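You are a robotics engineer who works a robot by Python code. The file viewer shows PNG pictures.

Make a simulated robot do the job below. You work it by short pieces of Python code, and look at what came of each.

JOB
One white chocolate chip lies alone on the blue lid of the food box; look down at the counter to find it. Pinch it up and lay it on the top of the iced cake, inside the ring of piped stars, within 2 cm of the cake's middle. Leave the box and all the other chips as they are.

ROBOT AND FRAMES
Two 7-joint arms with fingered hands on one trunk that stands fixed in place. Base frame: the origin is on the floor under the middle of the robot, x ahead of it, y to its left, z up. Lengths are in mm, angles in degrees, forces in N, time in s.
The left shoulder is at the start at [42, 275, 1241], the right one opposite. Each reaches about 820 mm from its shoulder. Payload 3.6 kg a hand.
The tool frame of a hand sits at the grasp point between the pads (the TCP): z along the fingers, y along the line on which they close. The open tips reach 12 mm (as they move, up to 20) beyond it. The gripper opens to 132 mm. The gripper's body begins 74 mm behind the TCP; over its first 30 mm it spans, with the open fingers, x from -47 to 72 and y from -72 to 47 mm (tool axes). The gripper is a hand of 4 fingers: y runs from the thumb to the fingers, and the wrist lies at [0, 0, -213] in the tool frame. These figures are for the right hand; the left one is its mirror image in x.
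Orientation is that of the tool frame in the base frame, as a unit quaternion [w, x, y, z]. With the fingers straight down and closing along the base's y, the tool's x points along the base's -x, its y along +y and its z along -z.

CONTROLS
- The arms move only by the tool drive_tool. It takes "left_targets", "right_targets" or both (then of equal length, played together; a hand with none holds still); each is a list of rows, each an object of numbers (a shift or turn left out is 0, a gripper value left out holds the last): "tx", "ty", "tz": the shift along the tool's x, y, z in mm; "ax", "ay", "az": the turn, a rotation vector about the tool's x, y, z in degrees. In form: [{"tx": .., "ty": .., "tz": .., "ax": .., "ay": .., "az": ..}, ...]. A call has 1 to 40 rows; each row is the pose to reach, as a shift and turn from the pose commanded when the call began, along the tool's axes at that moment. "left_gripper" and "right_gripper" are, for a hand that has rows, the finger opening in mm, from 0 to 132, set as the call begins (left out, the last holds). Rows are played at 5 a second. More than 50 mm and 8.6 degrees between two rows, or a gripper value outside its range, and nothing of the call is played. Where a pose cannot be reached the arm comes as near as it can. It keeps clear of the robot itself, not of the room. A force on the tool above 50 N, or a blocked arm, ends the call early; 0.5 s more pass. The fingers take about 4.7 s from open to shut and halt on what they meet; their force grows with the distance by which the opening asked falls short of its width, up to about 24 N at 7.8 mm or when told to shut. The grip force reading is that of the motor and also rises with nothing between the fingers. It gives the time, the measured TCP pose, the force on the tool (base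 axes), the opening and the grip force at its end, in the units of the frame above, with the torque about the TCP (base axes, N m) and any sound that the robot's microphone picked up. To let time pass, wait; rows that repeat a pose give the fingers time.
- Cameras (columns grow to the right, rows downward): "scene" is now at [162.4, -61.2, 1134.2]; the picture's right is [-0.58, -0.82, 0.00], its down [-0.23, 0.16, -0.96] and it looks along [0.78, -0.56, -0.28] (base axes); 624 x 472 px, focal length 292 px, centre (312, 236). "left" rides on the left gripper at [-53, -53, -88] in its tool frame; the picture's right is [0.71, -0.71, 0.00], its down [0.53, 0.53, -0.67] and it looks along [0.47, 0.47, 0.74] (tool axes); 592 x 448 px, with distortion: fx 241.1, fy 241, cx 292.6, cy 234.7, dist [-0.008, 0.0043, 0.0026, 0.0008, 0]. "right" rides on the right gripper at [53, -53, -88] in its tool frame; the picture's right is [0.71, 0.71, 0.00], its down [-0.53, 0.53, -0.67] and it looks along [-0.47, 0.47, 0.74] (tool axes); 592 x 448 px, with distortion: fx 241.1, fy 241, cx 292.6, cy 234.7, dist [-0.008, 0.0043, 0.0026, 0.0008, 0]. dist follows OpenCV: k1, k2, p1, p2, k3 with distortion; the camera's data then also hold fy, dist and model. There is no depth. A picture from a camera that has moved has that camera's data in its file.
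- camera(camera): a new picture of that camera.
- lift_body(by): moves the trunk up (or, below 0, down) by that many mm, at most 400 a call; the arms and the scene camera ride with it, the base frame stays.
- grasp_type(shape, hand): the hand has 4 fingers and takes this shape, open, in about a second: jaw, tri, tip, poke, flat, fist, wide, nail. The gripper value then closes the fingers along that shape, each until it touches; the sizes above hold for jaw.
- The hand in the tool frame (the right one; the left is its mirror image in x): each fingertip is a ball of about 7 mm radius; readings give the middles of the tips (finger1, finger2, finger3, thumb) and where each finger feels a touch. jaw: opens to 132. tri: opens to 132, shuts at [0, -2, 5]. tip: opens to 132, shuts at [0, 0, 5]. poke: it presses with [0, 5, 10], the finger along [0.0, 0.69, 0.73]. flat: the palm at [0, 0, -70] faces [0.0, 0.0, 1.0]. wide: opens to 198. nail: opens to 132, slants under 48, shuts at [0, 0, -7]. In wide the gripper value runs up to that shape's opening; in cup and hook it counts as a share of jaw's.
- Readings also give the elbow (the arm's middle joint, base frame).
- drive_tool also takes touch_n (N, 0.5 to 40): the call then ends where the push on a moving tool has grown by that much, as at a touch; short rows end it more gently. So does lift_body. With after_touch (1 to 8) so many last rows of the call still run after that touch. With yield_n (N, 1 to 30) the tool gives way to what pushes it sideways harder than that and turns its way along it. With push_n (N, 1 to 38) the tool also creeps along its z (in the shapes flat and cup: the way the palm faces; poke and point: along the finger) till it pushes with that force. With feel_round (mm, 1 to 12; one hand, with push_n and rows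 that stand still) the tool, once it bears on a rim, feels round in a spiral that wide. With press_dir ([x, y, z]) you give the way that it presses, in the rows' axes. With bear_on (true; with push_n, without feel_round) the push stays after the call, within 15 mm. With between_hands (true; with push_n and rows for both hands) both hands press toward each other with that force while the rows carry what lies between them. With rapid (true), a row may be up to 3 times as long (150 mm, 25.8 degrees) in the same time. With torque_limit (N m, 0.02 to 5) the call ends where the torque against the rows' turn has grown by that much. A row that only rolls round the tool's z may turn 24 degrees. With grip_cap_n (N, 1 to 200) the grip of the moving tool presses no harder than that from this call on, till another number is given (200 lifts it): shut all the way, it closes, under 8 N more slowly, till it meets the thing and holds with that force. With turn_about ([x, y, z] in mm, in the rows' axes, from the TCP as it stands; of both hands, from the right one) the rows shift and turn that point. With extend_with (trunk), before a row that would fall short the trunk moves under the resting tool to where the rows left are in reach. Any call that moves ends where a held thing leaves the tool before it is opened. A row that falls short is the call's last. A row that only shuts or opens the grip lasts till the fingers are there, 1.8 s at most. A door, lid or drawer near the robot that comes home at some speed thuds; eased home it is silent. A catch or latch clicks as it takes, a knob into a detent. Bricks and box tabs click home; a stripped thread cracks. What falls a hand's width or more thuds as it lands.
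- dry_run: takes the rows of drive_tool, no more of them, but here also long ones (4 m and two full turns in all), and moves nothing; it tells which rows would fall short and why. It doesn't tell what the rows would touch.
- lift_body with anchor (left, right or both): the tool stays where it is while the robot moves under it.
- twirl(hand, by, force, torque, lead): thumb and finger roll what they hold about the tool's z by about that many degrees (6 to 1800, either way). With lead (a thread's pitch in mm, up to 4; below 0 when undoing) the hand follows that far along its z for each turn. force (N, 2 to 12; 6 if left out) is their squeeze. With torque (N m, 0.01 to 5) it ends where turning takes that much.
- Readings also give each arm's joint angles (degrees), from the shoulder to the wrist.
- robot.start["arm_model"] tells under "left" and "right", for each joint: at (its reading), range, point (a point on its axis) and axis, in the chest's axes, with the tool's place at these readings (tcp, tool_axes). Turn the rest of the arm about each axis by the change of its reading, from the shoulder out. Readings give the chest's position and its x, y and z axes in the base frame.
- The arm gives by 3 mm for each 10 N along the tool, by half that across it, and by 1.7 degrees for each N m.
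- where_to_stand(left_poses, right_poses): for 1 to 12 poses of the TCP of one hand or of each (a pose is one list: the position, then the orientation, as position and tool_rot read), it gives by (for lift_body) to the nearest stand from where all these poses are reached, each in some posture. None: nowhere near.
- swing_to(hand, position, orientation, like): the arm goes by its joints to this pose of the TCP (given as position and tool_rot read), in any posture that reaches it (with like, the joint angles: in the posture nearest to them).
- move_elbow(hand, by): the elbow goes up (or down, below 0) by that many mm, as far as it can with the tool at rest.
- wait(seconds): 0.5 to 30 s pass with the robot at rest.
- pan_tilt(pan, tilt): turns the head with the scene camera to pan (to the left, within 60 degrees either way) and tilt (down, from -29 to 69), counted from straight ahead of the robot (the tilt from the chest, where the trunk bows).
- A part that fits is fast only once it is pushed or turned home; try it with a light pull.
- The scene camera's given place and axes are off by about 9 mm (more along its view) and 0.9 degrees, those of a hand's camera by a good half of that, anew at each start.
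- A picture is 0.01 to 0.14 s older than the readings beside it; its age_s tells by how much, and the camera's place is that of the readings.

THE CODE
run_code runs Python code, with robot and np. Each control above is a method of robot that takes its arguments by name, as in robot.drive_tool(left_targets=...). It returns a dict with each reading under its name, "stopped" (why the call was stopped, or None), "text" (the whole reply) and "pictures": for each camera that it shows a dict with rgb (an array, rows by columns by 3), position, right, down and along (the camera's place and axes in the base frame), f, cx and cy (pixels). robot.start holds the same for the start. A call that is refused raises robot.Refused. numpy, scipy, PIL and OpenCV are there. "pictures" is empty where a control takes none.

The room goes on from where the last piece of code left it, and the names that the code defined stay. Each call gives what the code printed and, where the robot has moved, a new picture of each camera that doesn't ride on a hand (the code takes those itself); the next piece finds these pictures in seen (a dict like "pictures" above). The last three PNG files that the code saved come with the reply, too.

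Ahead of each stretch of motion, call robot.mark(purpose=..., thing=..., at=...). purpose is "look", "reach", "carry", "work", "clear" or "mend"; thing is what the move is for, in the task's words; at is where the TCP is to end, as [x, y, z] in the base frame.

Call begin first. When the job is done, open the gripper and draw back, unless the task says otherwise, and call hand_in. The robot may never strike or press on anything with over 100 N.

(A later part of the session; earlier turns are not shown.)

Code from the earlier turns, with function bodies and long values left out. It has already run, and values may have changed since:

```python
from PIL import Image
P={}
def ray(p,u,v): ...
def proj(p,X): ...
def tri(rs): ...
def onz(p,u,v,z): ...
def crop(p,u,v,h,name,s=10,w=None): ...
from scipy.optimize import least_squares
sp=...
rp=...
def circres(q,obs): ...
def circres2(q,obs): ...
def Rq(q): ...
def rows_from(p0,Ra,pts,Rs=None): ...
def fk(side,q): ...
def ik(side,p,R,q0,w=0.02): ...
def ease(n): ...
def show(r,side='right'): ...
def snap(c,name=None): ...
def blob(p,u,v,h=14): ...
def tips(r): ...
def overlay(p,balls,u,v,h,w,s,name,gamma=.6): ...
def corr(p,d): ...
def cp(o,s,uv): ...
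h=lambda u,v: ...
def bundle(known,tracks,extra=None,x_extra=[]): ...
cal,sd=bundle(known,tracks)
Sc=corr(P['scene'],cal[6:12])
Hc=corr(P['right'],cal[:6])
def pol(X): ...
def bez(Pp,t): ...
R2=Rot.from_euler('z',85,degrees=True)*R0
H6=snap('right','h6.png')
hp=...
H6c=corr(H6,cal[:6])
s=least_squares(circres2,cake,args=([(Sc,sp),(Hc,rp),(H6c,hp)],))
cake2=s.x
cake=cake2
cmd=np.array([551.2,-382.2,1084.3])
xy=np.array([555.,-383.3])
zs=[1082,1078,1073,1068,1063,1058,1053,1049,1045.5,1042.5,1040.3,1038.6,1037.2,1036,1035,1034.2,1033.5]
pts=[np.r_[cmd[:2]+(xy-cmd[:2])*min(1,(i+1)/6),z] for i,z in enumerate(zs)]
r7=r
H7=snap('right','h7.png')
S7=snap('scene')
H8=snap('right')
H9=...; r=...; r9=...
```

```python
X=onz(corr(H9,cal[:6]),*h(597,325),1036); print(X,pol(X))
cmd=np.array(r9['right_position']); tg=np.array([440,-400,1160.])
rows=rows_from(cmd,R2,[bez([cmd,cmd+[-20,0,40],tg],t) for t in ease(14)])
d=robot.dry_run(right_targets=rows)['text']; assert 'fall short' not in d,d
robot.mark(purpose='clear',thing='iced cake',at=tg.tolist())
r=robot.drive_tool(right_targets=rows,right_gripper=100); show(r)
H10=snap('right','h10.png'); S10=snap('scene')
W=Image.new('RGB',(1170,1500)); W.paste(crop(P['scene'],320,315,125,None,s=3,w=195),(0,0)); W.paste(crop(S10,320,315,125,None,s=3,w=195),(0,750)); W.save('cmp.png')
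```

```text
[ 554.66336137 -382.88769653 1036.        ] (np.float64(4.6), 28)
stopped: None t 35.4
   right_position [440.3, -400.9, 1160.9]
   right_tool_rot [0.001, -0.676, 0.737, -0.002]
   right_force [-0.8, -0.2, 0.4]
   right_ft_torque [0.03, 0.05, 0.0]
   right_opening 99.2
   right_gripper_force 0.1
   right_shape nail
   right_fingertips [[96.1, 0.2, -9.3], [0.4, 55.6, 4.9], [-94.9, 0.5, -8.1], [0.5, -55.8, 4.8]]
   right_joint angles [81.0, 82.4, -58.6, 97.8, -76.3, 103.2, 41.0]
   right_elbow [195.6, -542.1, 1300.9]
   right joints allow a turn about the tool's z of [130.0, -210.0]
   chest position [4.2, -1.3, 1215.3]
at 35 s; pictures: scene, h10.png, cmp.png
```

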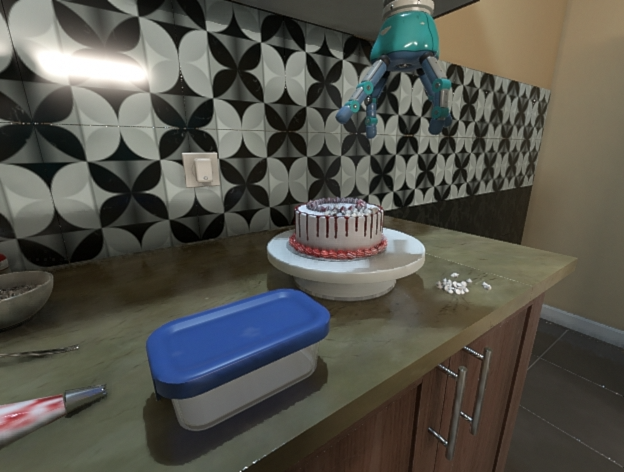

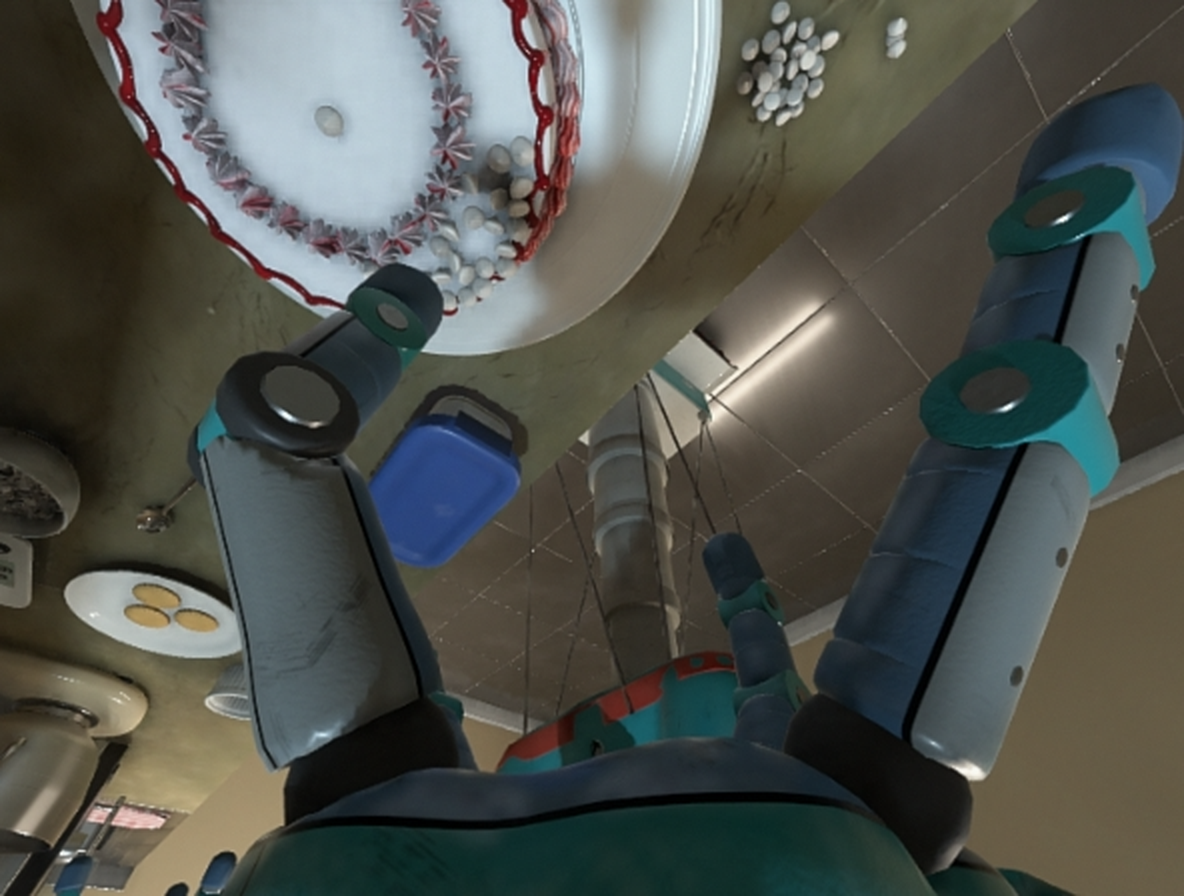

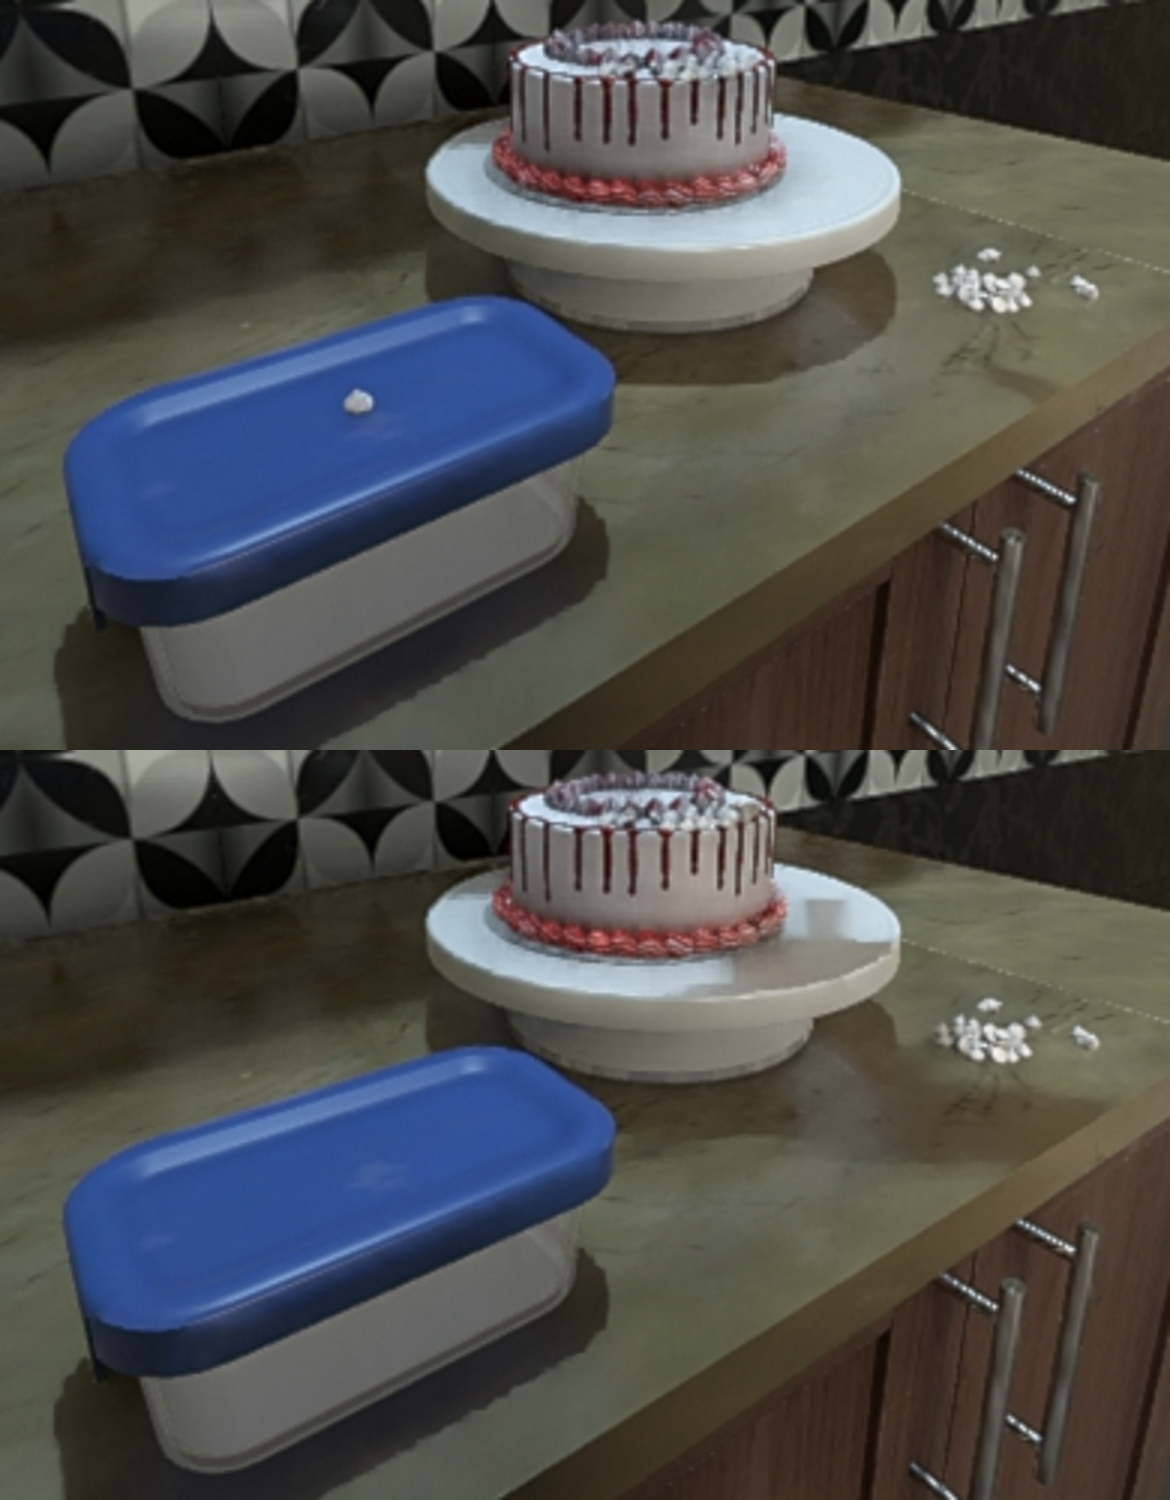

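Request:
hand_in()

```text
Handed in.
```

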